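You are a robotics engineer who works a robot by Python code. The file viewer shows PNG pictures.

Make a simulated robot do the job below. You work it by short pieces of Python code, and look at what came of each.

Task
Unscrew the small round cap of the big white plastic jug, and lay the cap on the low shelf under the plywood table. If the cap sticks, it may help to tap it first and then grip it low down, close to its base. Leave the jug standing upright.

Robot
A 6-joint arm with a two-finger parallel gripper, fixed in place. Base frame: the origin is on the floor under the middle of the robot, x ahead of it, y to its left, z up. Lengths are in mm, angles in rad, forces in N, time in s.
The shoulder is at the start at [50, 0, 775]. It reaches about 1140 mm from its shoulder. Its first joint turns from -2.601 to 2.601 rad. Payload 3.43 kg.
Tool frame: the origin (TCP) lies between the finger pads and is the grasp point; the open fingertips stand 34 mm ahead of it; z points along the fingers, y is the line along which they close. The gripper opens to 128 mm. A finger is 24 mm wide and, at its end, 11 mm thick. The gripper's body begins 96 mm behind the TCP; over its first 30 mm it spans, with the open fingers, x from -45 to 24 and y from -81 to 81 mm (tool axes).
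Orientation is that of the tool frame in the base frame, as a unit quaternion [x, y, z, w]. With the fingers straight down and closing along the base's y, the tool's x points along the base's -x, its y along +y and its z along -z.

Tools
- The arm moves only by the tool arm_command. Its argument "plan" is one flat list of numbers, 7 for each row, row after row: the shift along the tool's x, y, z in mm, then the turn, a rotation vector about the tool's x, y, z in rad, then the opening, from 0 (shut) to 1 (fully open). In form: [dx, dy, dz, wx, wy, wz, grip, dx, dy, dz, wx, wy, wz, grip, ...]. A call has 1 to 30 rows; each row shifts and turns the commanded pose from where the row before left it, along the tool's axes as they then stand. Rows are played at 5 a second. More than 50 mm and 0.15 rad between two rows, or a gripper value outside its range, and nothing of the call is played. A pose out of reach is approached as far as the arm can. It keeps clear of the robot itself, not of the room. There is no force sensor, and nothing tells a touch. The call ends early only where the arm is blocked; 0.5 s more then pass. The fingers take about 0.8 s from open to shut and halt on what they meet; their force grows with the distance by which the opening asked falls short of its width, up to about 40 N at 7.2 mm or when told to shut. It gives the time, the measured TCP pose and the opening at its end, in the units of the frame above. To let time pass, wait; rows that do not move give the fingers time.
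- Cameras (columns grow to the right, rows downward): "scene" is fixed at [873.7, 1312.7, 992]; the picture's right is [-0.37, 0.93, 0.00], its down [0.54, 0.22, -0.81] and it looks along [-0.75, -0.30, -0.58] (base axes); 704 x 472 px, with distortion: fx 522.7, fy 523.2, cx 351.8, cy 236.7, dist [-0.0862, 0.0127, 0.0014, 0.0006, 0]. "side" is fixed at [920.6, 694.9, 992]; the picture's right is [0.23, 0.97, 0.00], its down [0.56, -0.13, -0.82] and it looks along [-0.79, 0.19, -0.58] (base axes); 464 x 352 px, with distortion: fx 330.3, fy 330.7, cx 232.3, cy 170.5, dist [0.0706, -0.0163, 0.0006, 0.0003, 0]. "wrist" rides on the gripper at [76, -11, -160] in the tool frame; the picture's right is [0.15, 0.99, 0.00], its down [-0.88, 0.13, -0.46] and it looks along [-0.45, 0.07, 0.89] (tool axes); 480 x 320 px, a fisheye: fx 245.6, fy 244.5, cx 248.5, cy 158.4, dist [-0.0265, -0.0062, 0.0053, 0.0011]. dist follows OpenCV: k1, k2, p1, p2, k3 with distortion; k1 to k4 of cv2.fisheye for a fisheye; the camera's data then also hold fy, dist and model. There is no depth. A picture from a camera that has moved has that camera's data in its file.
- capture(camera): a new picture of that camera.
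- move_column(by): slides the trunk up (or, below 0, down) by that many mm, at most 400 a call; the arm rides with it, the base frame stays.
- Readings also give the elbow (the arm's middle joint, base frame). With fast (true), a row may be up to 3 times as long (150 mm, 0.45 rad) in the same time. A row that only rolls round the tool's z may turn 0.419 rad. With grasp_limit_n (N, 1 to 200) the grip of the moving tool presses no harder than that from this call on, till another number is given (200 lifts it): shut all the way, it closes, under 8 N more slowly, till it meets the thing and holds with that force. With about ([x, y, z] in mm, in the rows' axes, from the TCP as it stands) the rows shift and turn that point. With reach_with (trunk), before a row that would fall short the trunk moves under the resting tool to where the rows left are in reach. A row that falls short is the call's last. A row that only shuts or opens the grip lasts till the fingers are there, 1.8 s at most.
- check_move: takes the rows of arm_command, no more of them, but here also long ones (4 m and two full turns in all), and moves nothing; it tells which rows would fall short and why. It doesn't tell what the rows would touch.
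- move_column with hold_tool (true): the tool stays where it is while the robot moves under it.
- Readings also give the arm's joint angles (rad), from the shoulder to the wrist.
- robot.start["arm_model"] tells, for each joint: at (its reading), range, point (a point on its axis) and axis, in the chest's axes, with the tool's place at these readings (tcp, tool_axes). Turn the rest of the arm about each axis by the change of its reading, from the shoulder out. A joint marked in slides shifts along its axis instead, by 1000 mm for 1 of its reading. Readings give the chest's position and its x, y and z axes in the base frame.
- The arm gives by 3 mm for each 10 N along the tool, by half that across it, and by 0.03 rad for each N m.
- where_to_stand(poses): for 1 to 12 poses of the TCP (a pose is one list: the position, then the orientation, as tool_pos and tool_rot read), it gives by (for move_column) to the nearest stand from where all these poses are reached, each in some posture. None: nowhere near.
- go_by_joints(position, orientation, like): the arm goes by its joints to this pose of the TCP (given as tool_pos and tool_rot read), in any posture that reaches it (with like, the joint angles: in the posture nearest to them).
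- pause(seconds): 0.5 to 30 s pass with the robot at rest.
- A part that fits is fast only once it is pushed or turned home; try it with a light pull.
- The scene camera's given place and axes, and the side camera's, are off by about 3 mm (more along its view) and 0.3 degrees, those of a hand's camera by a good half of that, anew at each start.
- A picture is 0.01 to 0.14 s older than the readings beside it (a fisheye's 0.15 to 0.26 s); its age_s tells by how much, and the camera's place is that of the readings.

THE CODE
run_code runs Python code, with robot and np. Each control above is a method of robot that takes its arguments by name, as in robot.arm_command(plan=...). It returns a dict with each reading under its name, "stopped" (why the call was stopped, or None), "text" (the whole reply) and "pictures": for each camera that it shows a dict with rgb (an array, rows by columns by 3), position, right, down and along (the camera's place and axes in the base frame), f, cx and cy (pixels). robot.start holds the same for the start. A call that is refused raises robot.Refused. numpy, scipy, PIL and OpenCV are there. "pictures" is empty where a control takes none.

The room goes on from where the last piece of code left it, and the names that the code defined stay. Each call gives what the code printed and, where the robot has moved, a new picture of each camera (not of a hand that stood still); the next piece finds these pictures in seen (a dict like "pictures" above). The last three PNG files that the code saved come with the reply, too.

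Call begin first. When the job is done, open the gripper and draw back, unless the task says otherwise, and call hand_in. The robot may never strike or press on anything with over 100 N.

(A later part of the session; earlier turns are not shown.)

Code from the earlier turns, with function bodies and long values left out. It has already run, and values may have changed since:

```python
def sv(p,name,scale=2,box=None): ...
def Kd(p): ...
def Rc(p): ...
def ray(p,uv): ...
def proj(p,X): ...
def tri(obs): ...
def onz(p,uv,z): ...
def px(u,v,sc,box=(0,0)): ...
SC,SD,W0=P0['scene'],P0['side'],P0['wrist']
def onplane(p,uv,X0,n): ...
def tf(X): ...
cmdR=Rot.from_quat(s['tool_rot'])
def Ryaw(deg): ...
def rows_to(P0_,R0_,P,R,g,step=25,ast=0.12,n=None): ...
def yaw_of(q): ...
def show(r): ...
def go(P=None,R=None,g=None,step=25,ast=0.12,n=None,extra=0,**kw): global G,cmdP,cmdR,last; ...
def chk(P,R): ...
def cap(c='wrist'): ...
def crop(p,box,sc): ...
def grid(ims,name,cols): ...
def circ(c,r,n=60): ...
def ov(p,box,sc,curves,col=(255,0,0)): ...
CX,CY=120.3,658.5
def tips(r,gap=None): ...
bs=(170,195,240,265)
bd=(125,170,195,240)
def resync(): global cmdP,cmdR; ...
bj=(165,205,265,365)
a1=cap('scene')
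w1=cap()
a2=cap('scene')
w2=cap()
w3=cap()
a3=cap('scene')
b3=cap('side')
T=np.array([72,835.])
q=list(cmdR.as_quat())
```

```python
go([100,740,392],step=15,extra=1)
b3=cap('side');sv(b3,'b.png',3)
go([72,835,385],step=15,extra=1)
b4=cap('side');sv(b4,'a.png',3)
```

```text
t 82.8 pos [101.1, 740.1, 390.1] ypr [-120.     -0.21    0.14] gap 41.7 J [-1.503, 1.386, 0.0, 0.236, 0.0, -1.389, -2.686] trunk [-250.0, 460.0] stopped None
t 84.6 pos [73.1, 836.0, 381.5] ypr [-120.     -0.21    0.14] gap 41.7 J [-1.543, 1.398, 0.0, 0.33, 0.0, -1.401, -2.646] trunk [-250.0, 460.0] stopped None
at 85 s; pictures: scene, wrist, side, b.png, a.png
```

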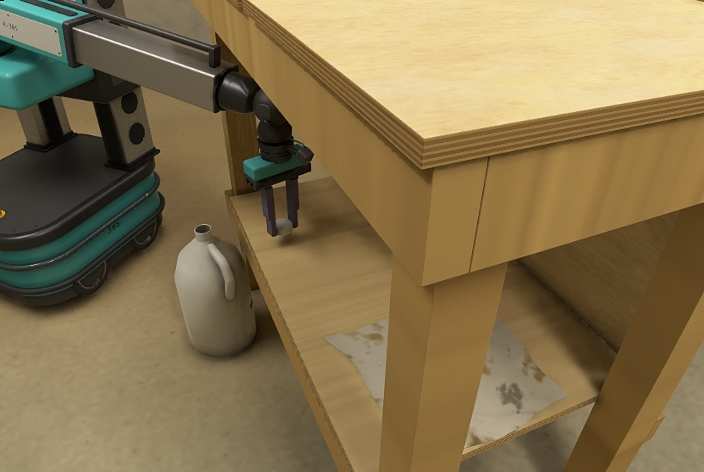

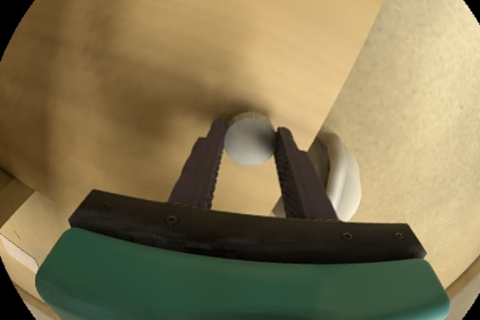

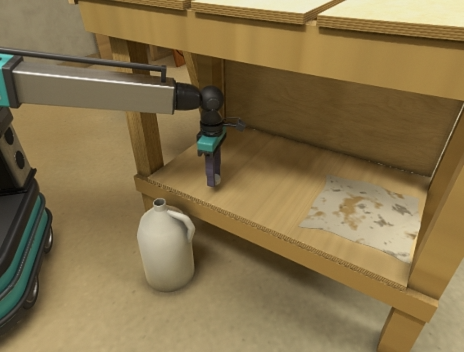

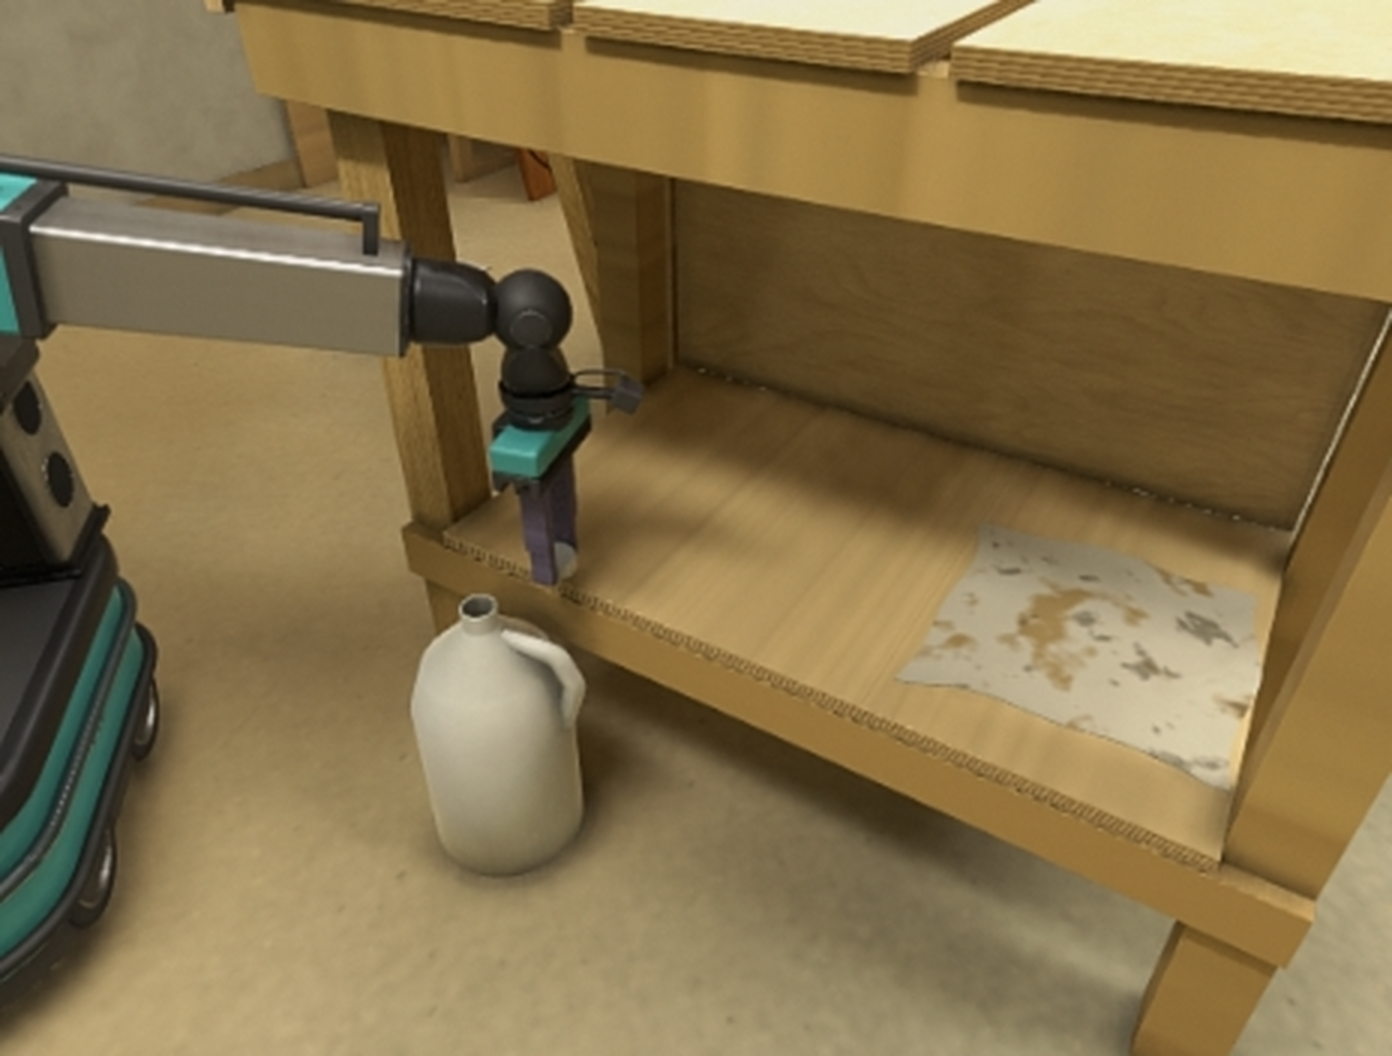

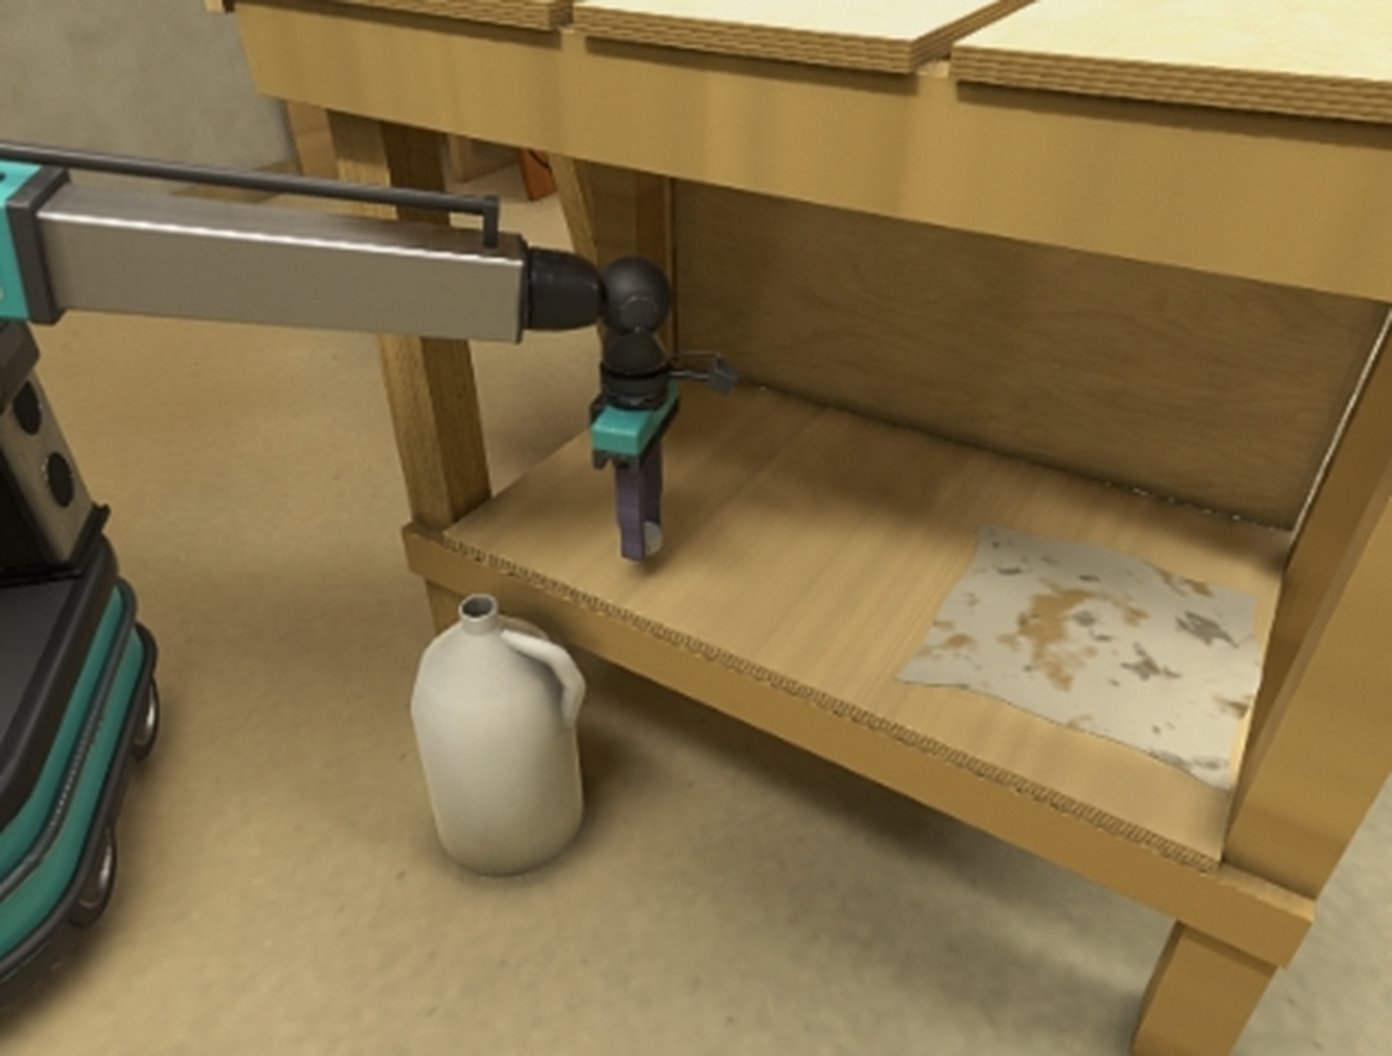

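```python
r=go([72,835,370],step=5,extra=1)
hist=[]
for z in np.arange(367,345,-2.0):
    r=go([72,835,z],extra=1); d=r['tool_pos'][2]-z; hist.append(r['tool_pos'][2]); print('   cmd',z,'diff',round(d,1))
    if d>0.3 and len(hist)>1 and hist[-2]-hist[-1]<0.8: break
a3=cap('scene');b3=cap('side')
grid([crop(a3,(250,195,320,265),10),crop(b3,(180,150,250,220),10)],'a.png',2)
```

```text
t 85.6 pos [73.1, 835.8, 367.3] ypr [-120.     -0.16    0.04] gap 41.7 J [-1.543, 1.381, 0.0, 0.332, 0.002, -1.382, -2.646] trunk [-250.0, 460.0] stopped None
t 86.2 pos [73.2, 834.2, 365.6] ypr [-120.     -0.16    0.04] gap 41.7 J [-1.543, 1.377, 0.0, 0.332, 0.002, -1.379, -2.646] trunk [-250.0, 460.0] stopped None
   cmd 367.0 diff -1.4
t 86.7 pos [71.7, 836.0, 362.1] ypr [-120.     -0.16    0.04] gap 41.7 J [-1.543, 1.374, 0.0, 0.333, 0.002, -1.377, -2.646] trunk [-250.0, 460.0] stopped None
   cmd 365.0 diff -2.9
t 87.3 pos [72.7, 835.0, 359.5] ypr [-120.     -0.16    0.04] gap 41.7 J [-1.543, 1.372, 0.0, 0.333, 0.002, -1.374, -2.646] trunk [-250.0, 460.0] stopped None
   cmd 363.0 diff -3.5
t 87.9 pos [73.8, 835.6, 358.3] ypr [-120.     -0.16    0.04] gap 41.7 J [-1.543, 1.37, 0.0, 0.333, 0.002, -1.372, -2.646] trunk [-250.0, 460.0] stopped None
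   cmd 361.0 diff -2.7
t 88.5 pos [73.0, 834.8, 355.7] ypr [-120.     -0.16    0.04] gap 41.7 J [-1.543, 1.367, 0.0, 0.333, 0.002, -1.37, -2.646] trunk [-250.0, 460.0] stopped None
   cmd 359.0 diff -3.3
t 89.1 pos [71.9, 835.6, 354.5] ypr [-120.     -0.16    0.04] gap 41.7 J [-1.543, 1.365, 0.0, 0.333, 0.002, -1.368, -2.646] trunk [-250.0, 460.0] stopped None
   cmd 357.0 diff -2.5
t 89.6 pos [72.6, 834.6, 353.5] ypr [-120.     -0.11    0.2 ] gap 41.7 J [-1.543, 1.363, 0.0, 0.335, 0.0, -1.367, -2.644] trunk [-250.0, 460.0] stopped None
   cmd 355.0 diff -1.5
t 90.1 pos [72.6, 834.6, 353.4] ypr [-120.     -0.11    0.2 ] gap 41.7 J [-1.545, 1.363, 0.0, 0.335, 0.0, -1.365, -2.644] trunk [-250.0, 460.0] stopped None
   cmd 353.0 diff 0.4
at 90 s; pictures: scene, wrist, side, a.png
```

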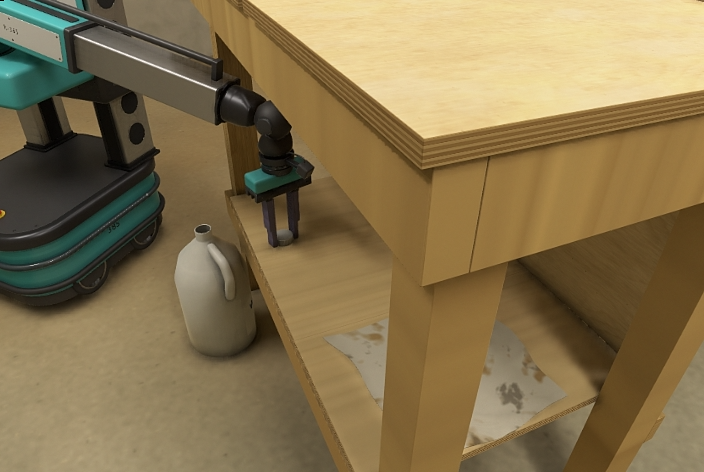

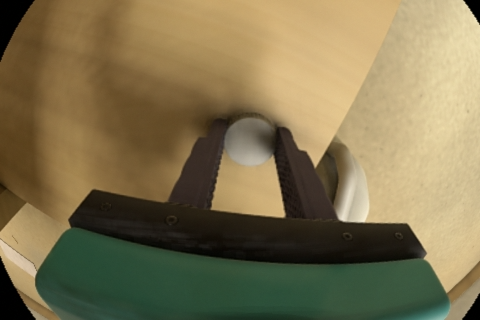

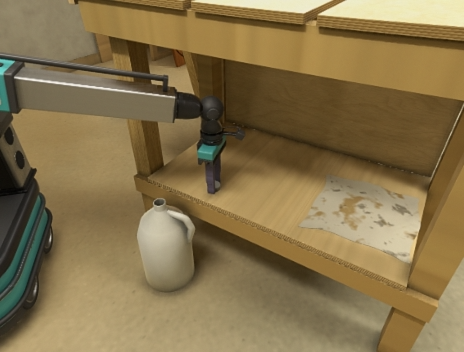

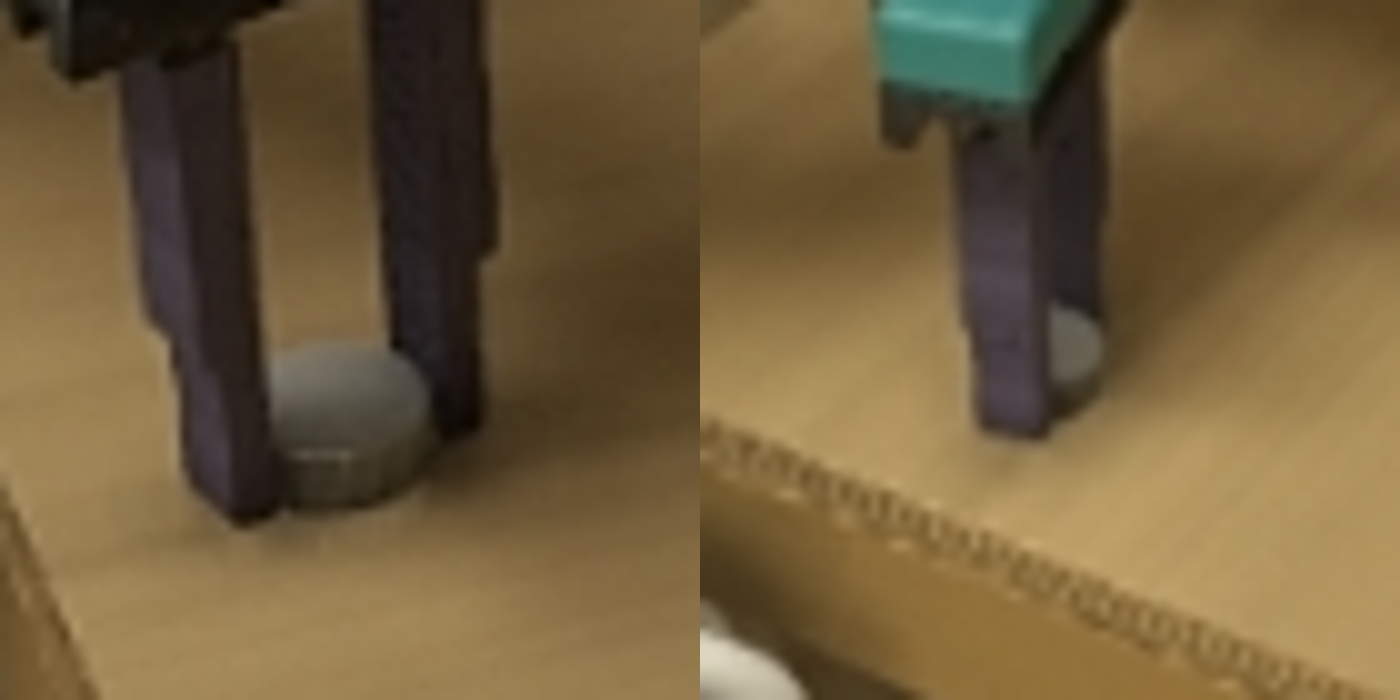

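```python
go([72,835,356],extra=1)
go(g=48/128,extra=2)
go(g=70/128,extra=2)
go([72,835,388],step=6,extra=1)
a3=cap('scene');b3=cap('side')
grid([crop(a3,(250,195,320,265),10),crop(b3,(180,150,250,220),10)],'a.png',2)
```

```text
t 90.6 pos [72.6, 834.6, 353.5] ypr [-120.     -0.11    0.2 ] gap 41.7 J [-1.543, 1.363, 0.0, 0.335, 0.0, -1.367, -2.644] trunk [-250.0, 460.0] stopped None
t 91.8 pos [72.6, 834.6, 353.3] ypr [-120.     -0.11    0.2 ] gap 47.6 J [-1.545, 1.363, 0.0, 0.335, 0.0, -1.367, -2.644] trunk [-250.0, 460.0] stopped None
t 93.2 pos [72.5, 834.7, 353.1] ypr [-120.     -0.11    0.2 ] gap 69.3 J [-1.545, 1.363, 0.0, 0.335, 0.0, -1.367, -2.644] trunk [-250.0, 460.0] stopped None
t 94.7 pos [72.9, 836.2, 383.9] ypr [-120.     -0.11    0.2 ] gap 69.3 J [-1.543, 1.4, 0.0, 0.328, 0.0, -1.401, -2.646] trunk [-250.0, 460.0] stopped None
at 95 s; pictures: scene, wrist, side, a.png
```

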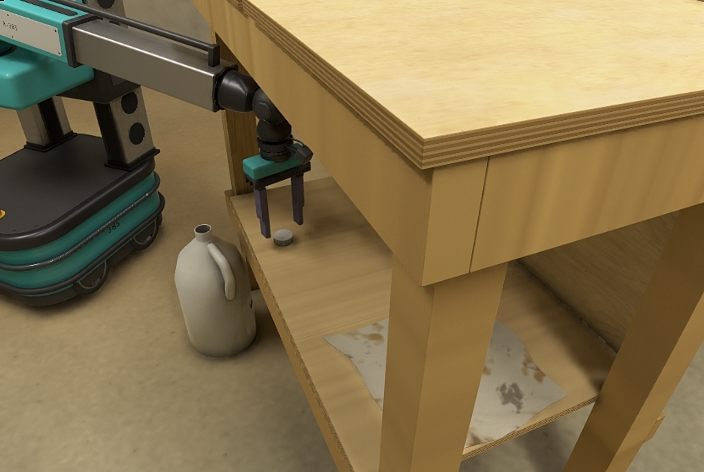

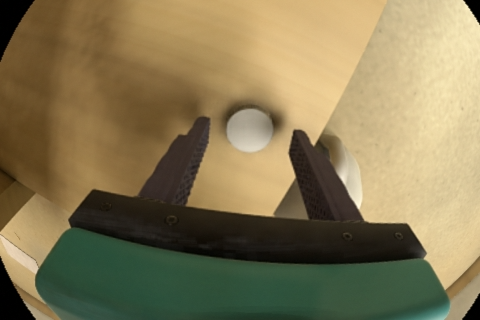

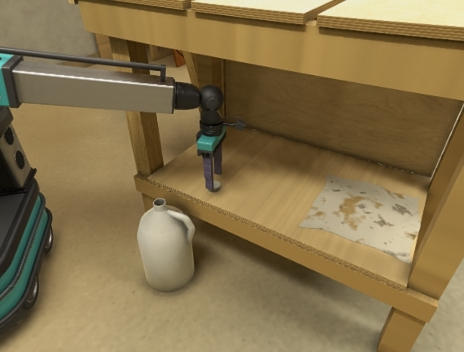

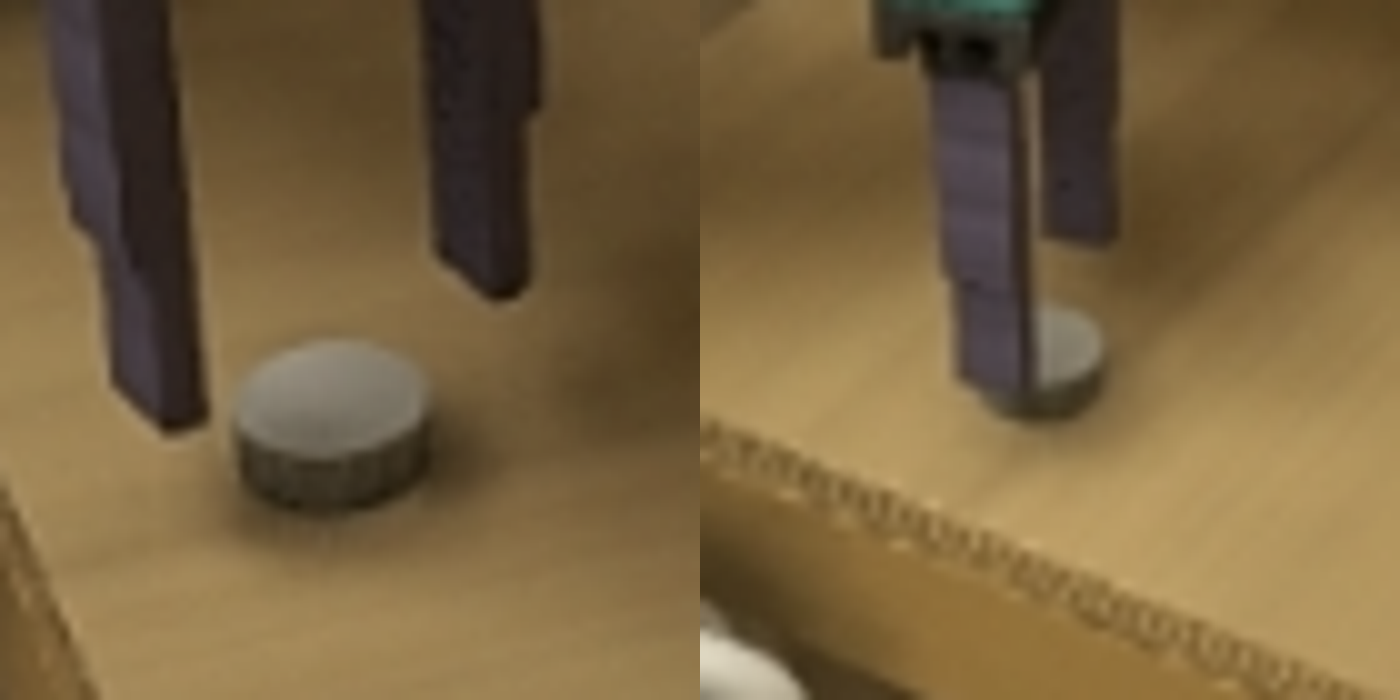

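```python
go([100,740,397],step=18)
go([120,658,415],step=18)
go([130,570,450],step=20)
go([130,560,540],g=1.0,step=25,extra=2)
robot.pause(seconds=2)
a3=cap('scene');b3=cap('side')
bb=(160,195,320,365)
grid([crop(SC,bb,4),crop(a3,bb,4)],'a.png',2)
sv(b3,'b.png',3)
```

```text
t 96.3 pos [101.9, 739.5, 394.6] ypr [-120.      0.1     0.06] gap 69.3 J [-1.501, 1.391, 0.0, 0.234, 0.0, -1.391, -2.688] trunk [-250.0, 460.0] stopped None
t 97.7 pos [121.1, 658.3, 411.5] ypr [-120.      0.1     0.06] gap 69.3 J [-1.463, 1.396, 0.0, 0.152, 0.0, -1.396, -2.724] trunk [-250.0, 460.0] stopped None
t 99.1 pos [130.5, 569.9, 447.7] ypr [-120.      0.1     0.06] gap 69.3 J [-1.429, 1.431, 0.0, 0.061, 0.0, -1.431, -2.759] trunk [-250.0, 460.0] stopped None
t 100.4 pos [131.0, 561.4, 538.4] ypr [-120.      0.1     0.06] gap 128.0 J [-1.428, 1.588, 0.0, 0.047, 0.0, -1.587, -2.761] trunk [-250.0, 460.0] stopped None
at 102 s; pictures: scene, wrist, side, a.png, b.png
```

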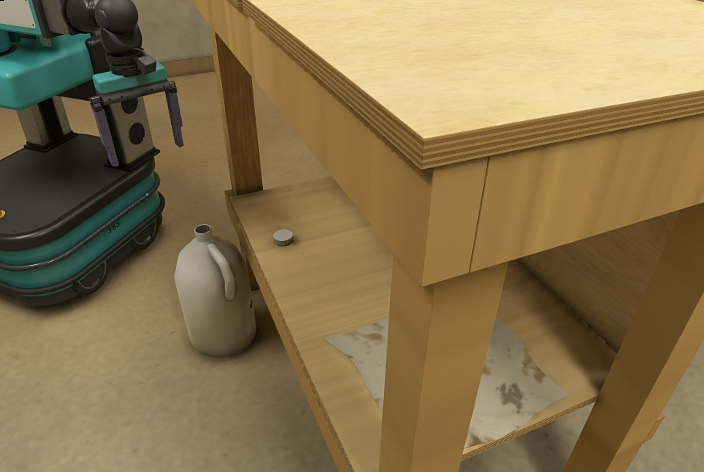

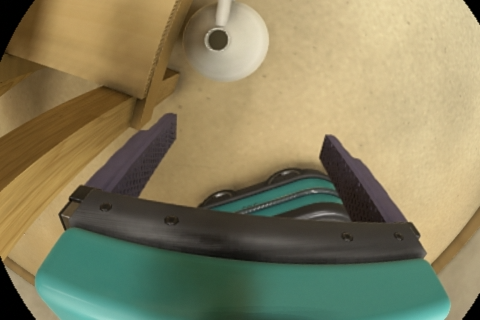

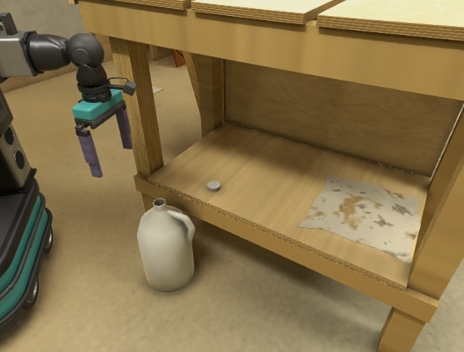

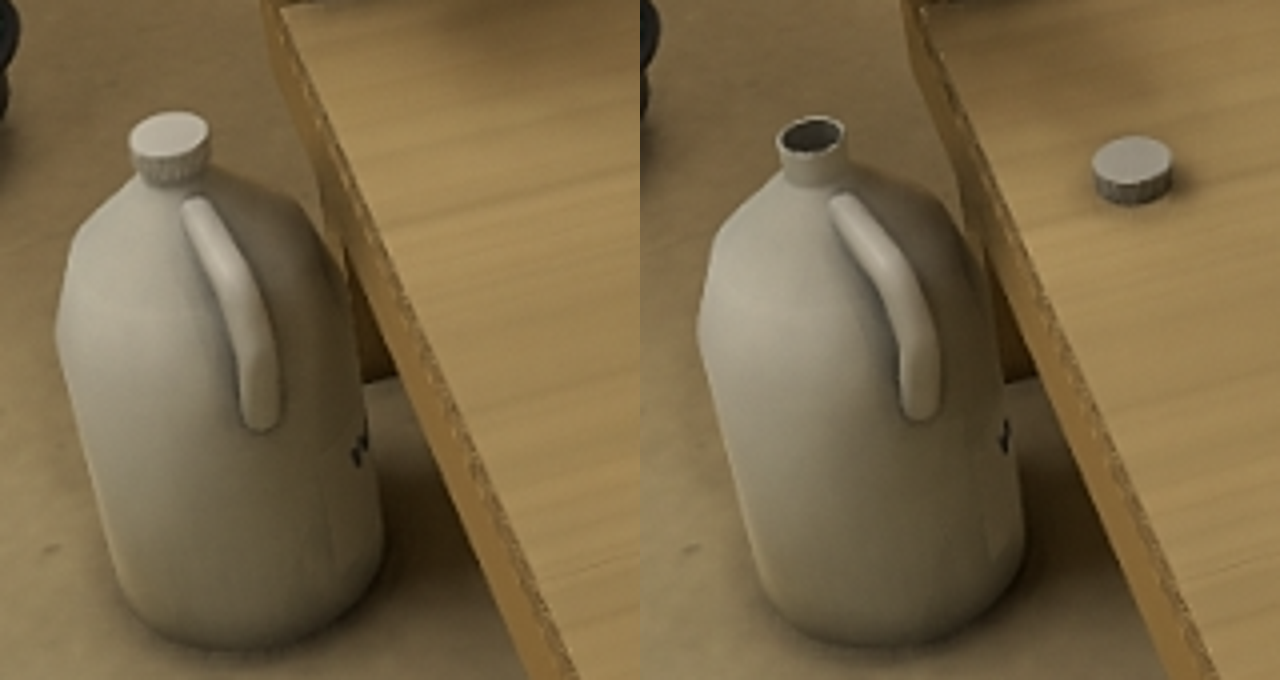

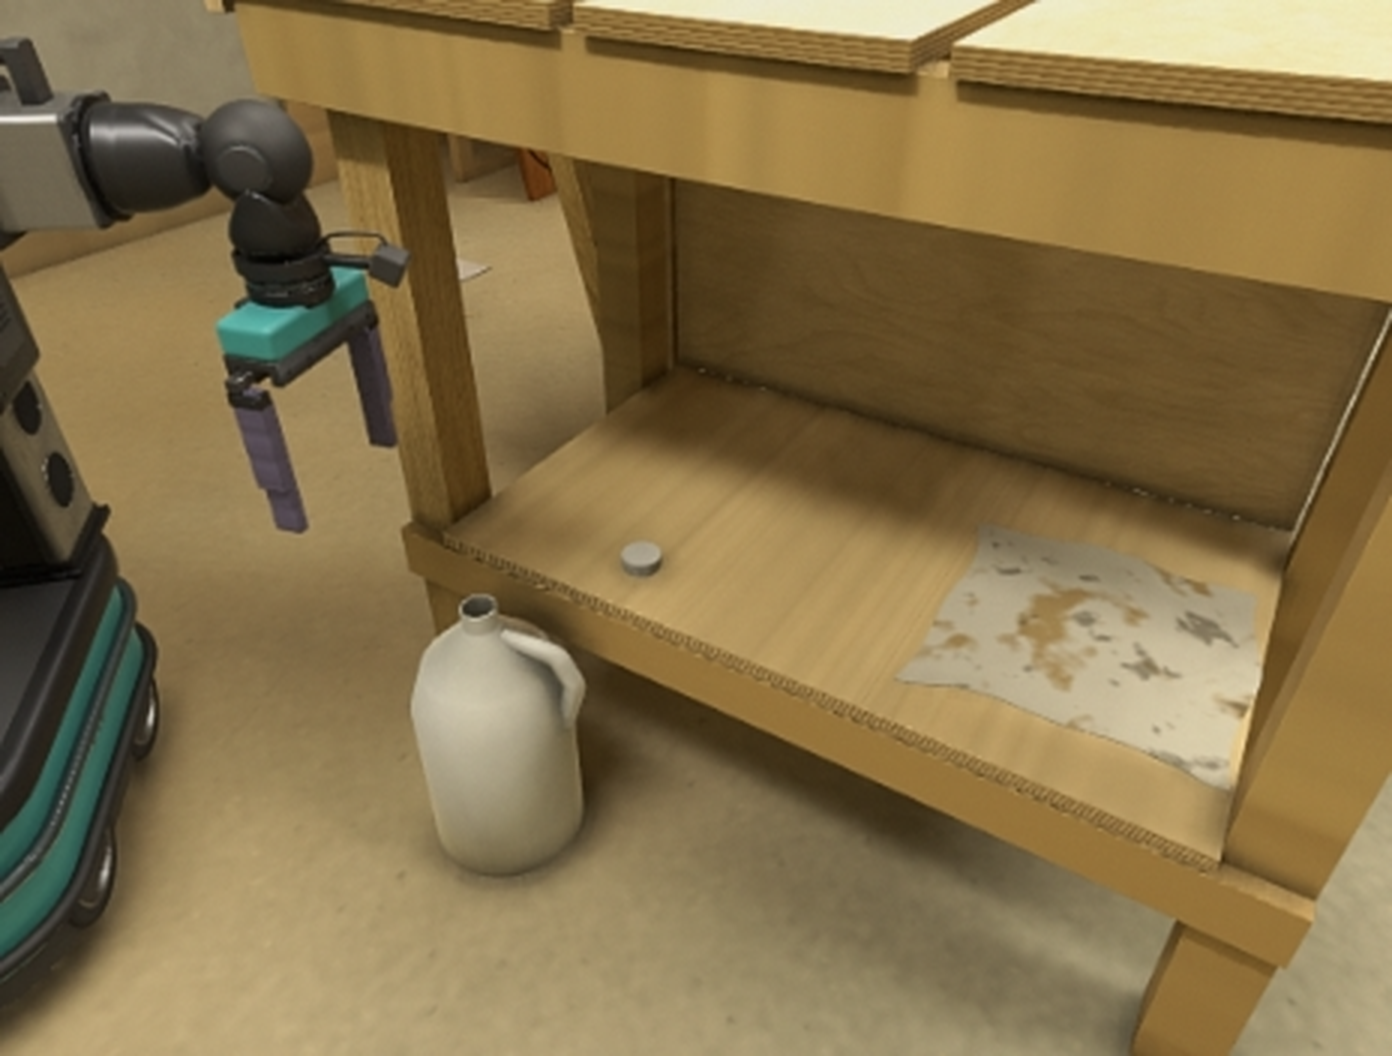

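Request:
hand_in()

```text
Handed in.
```

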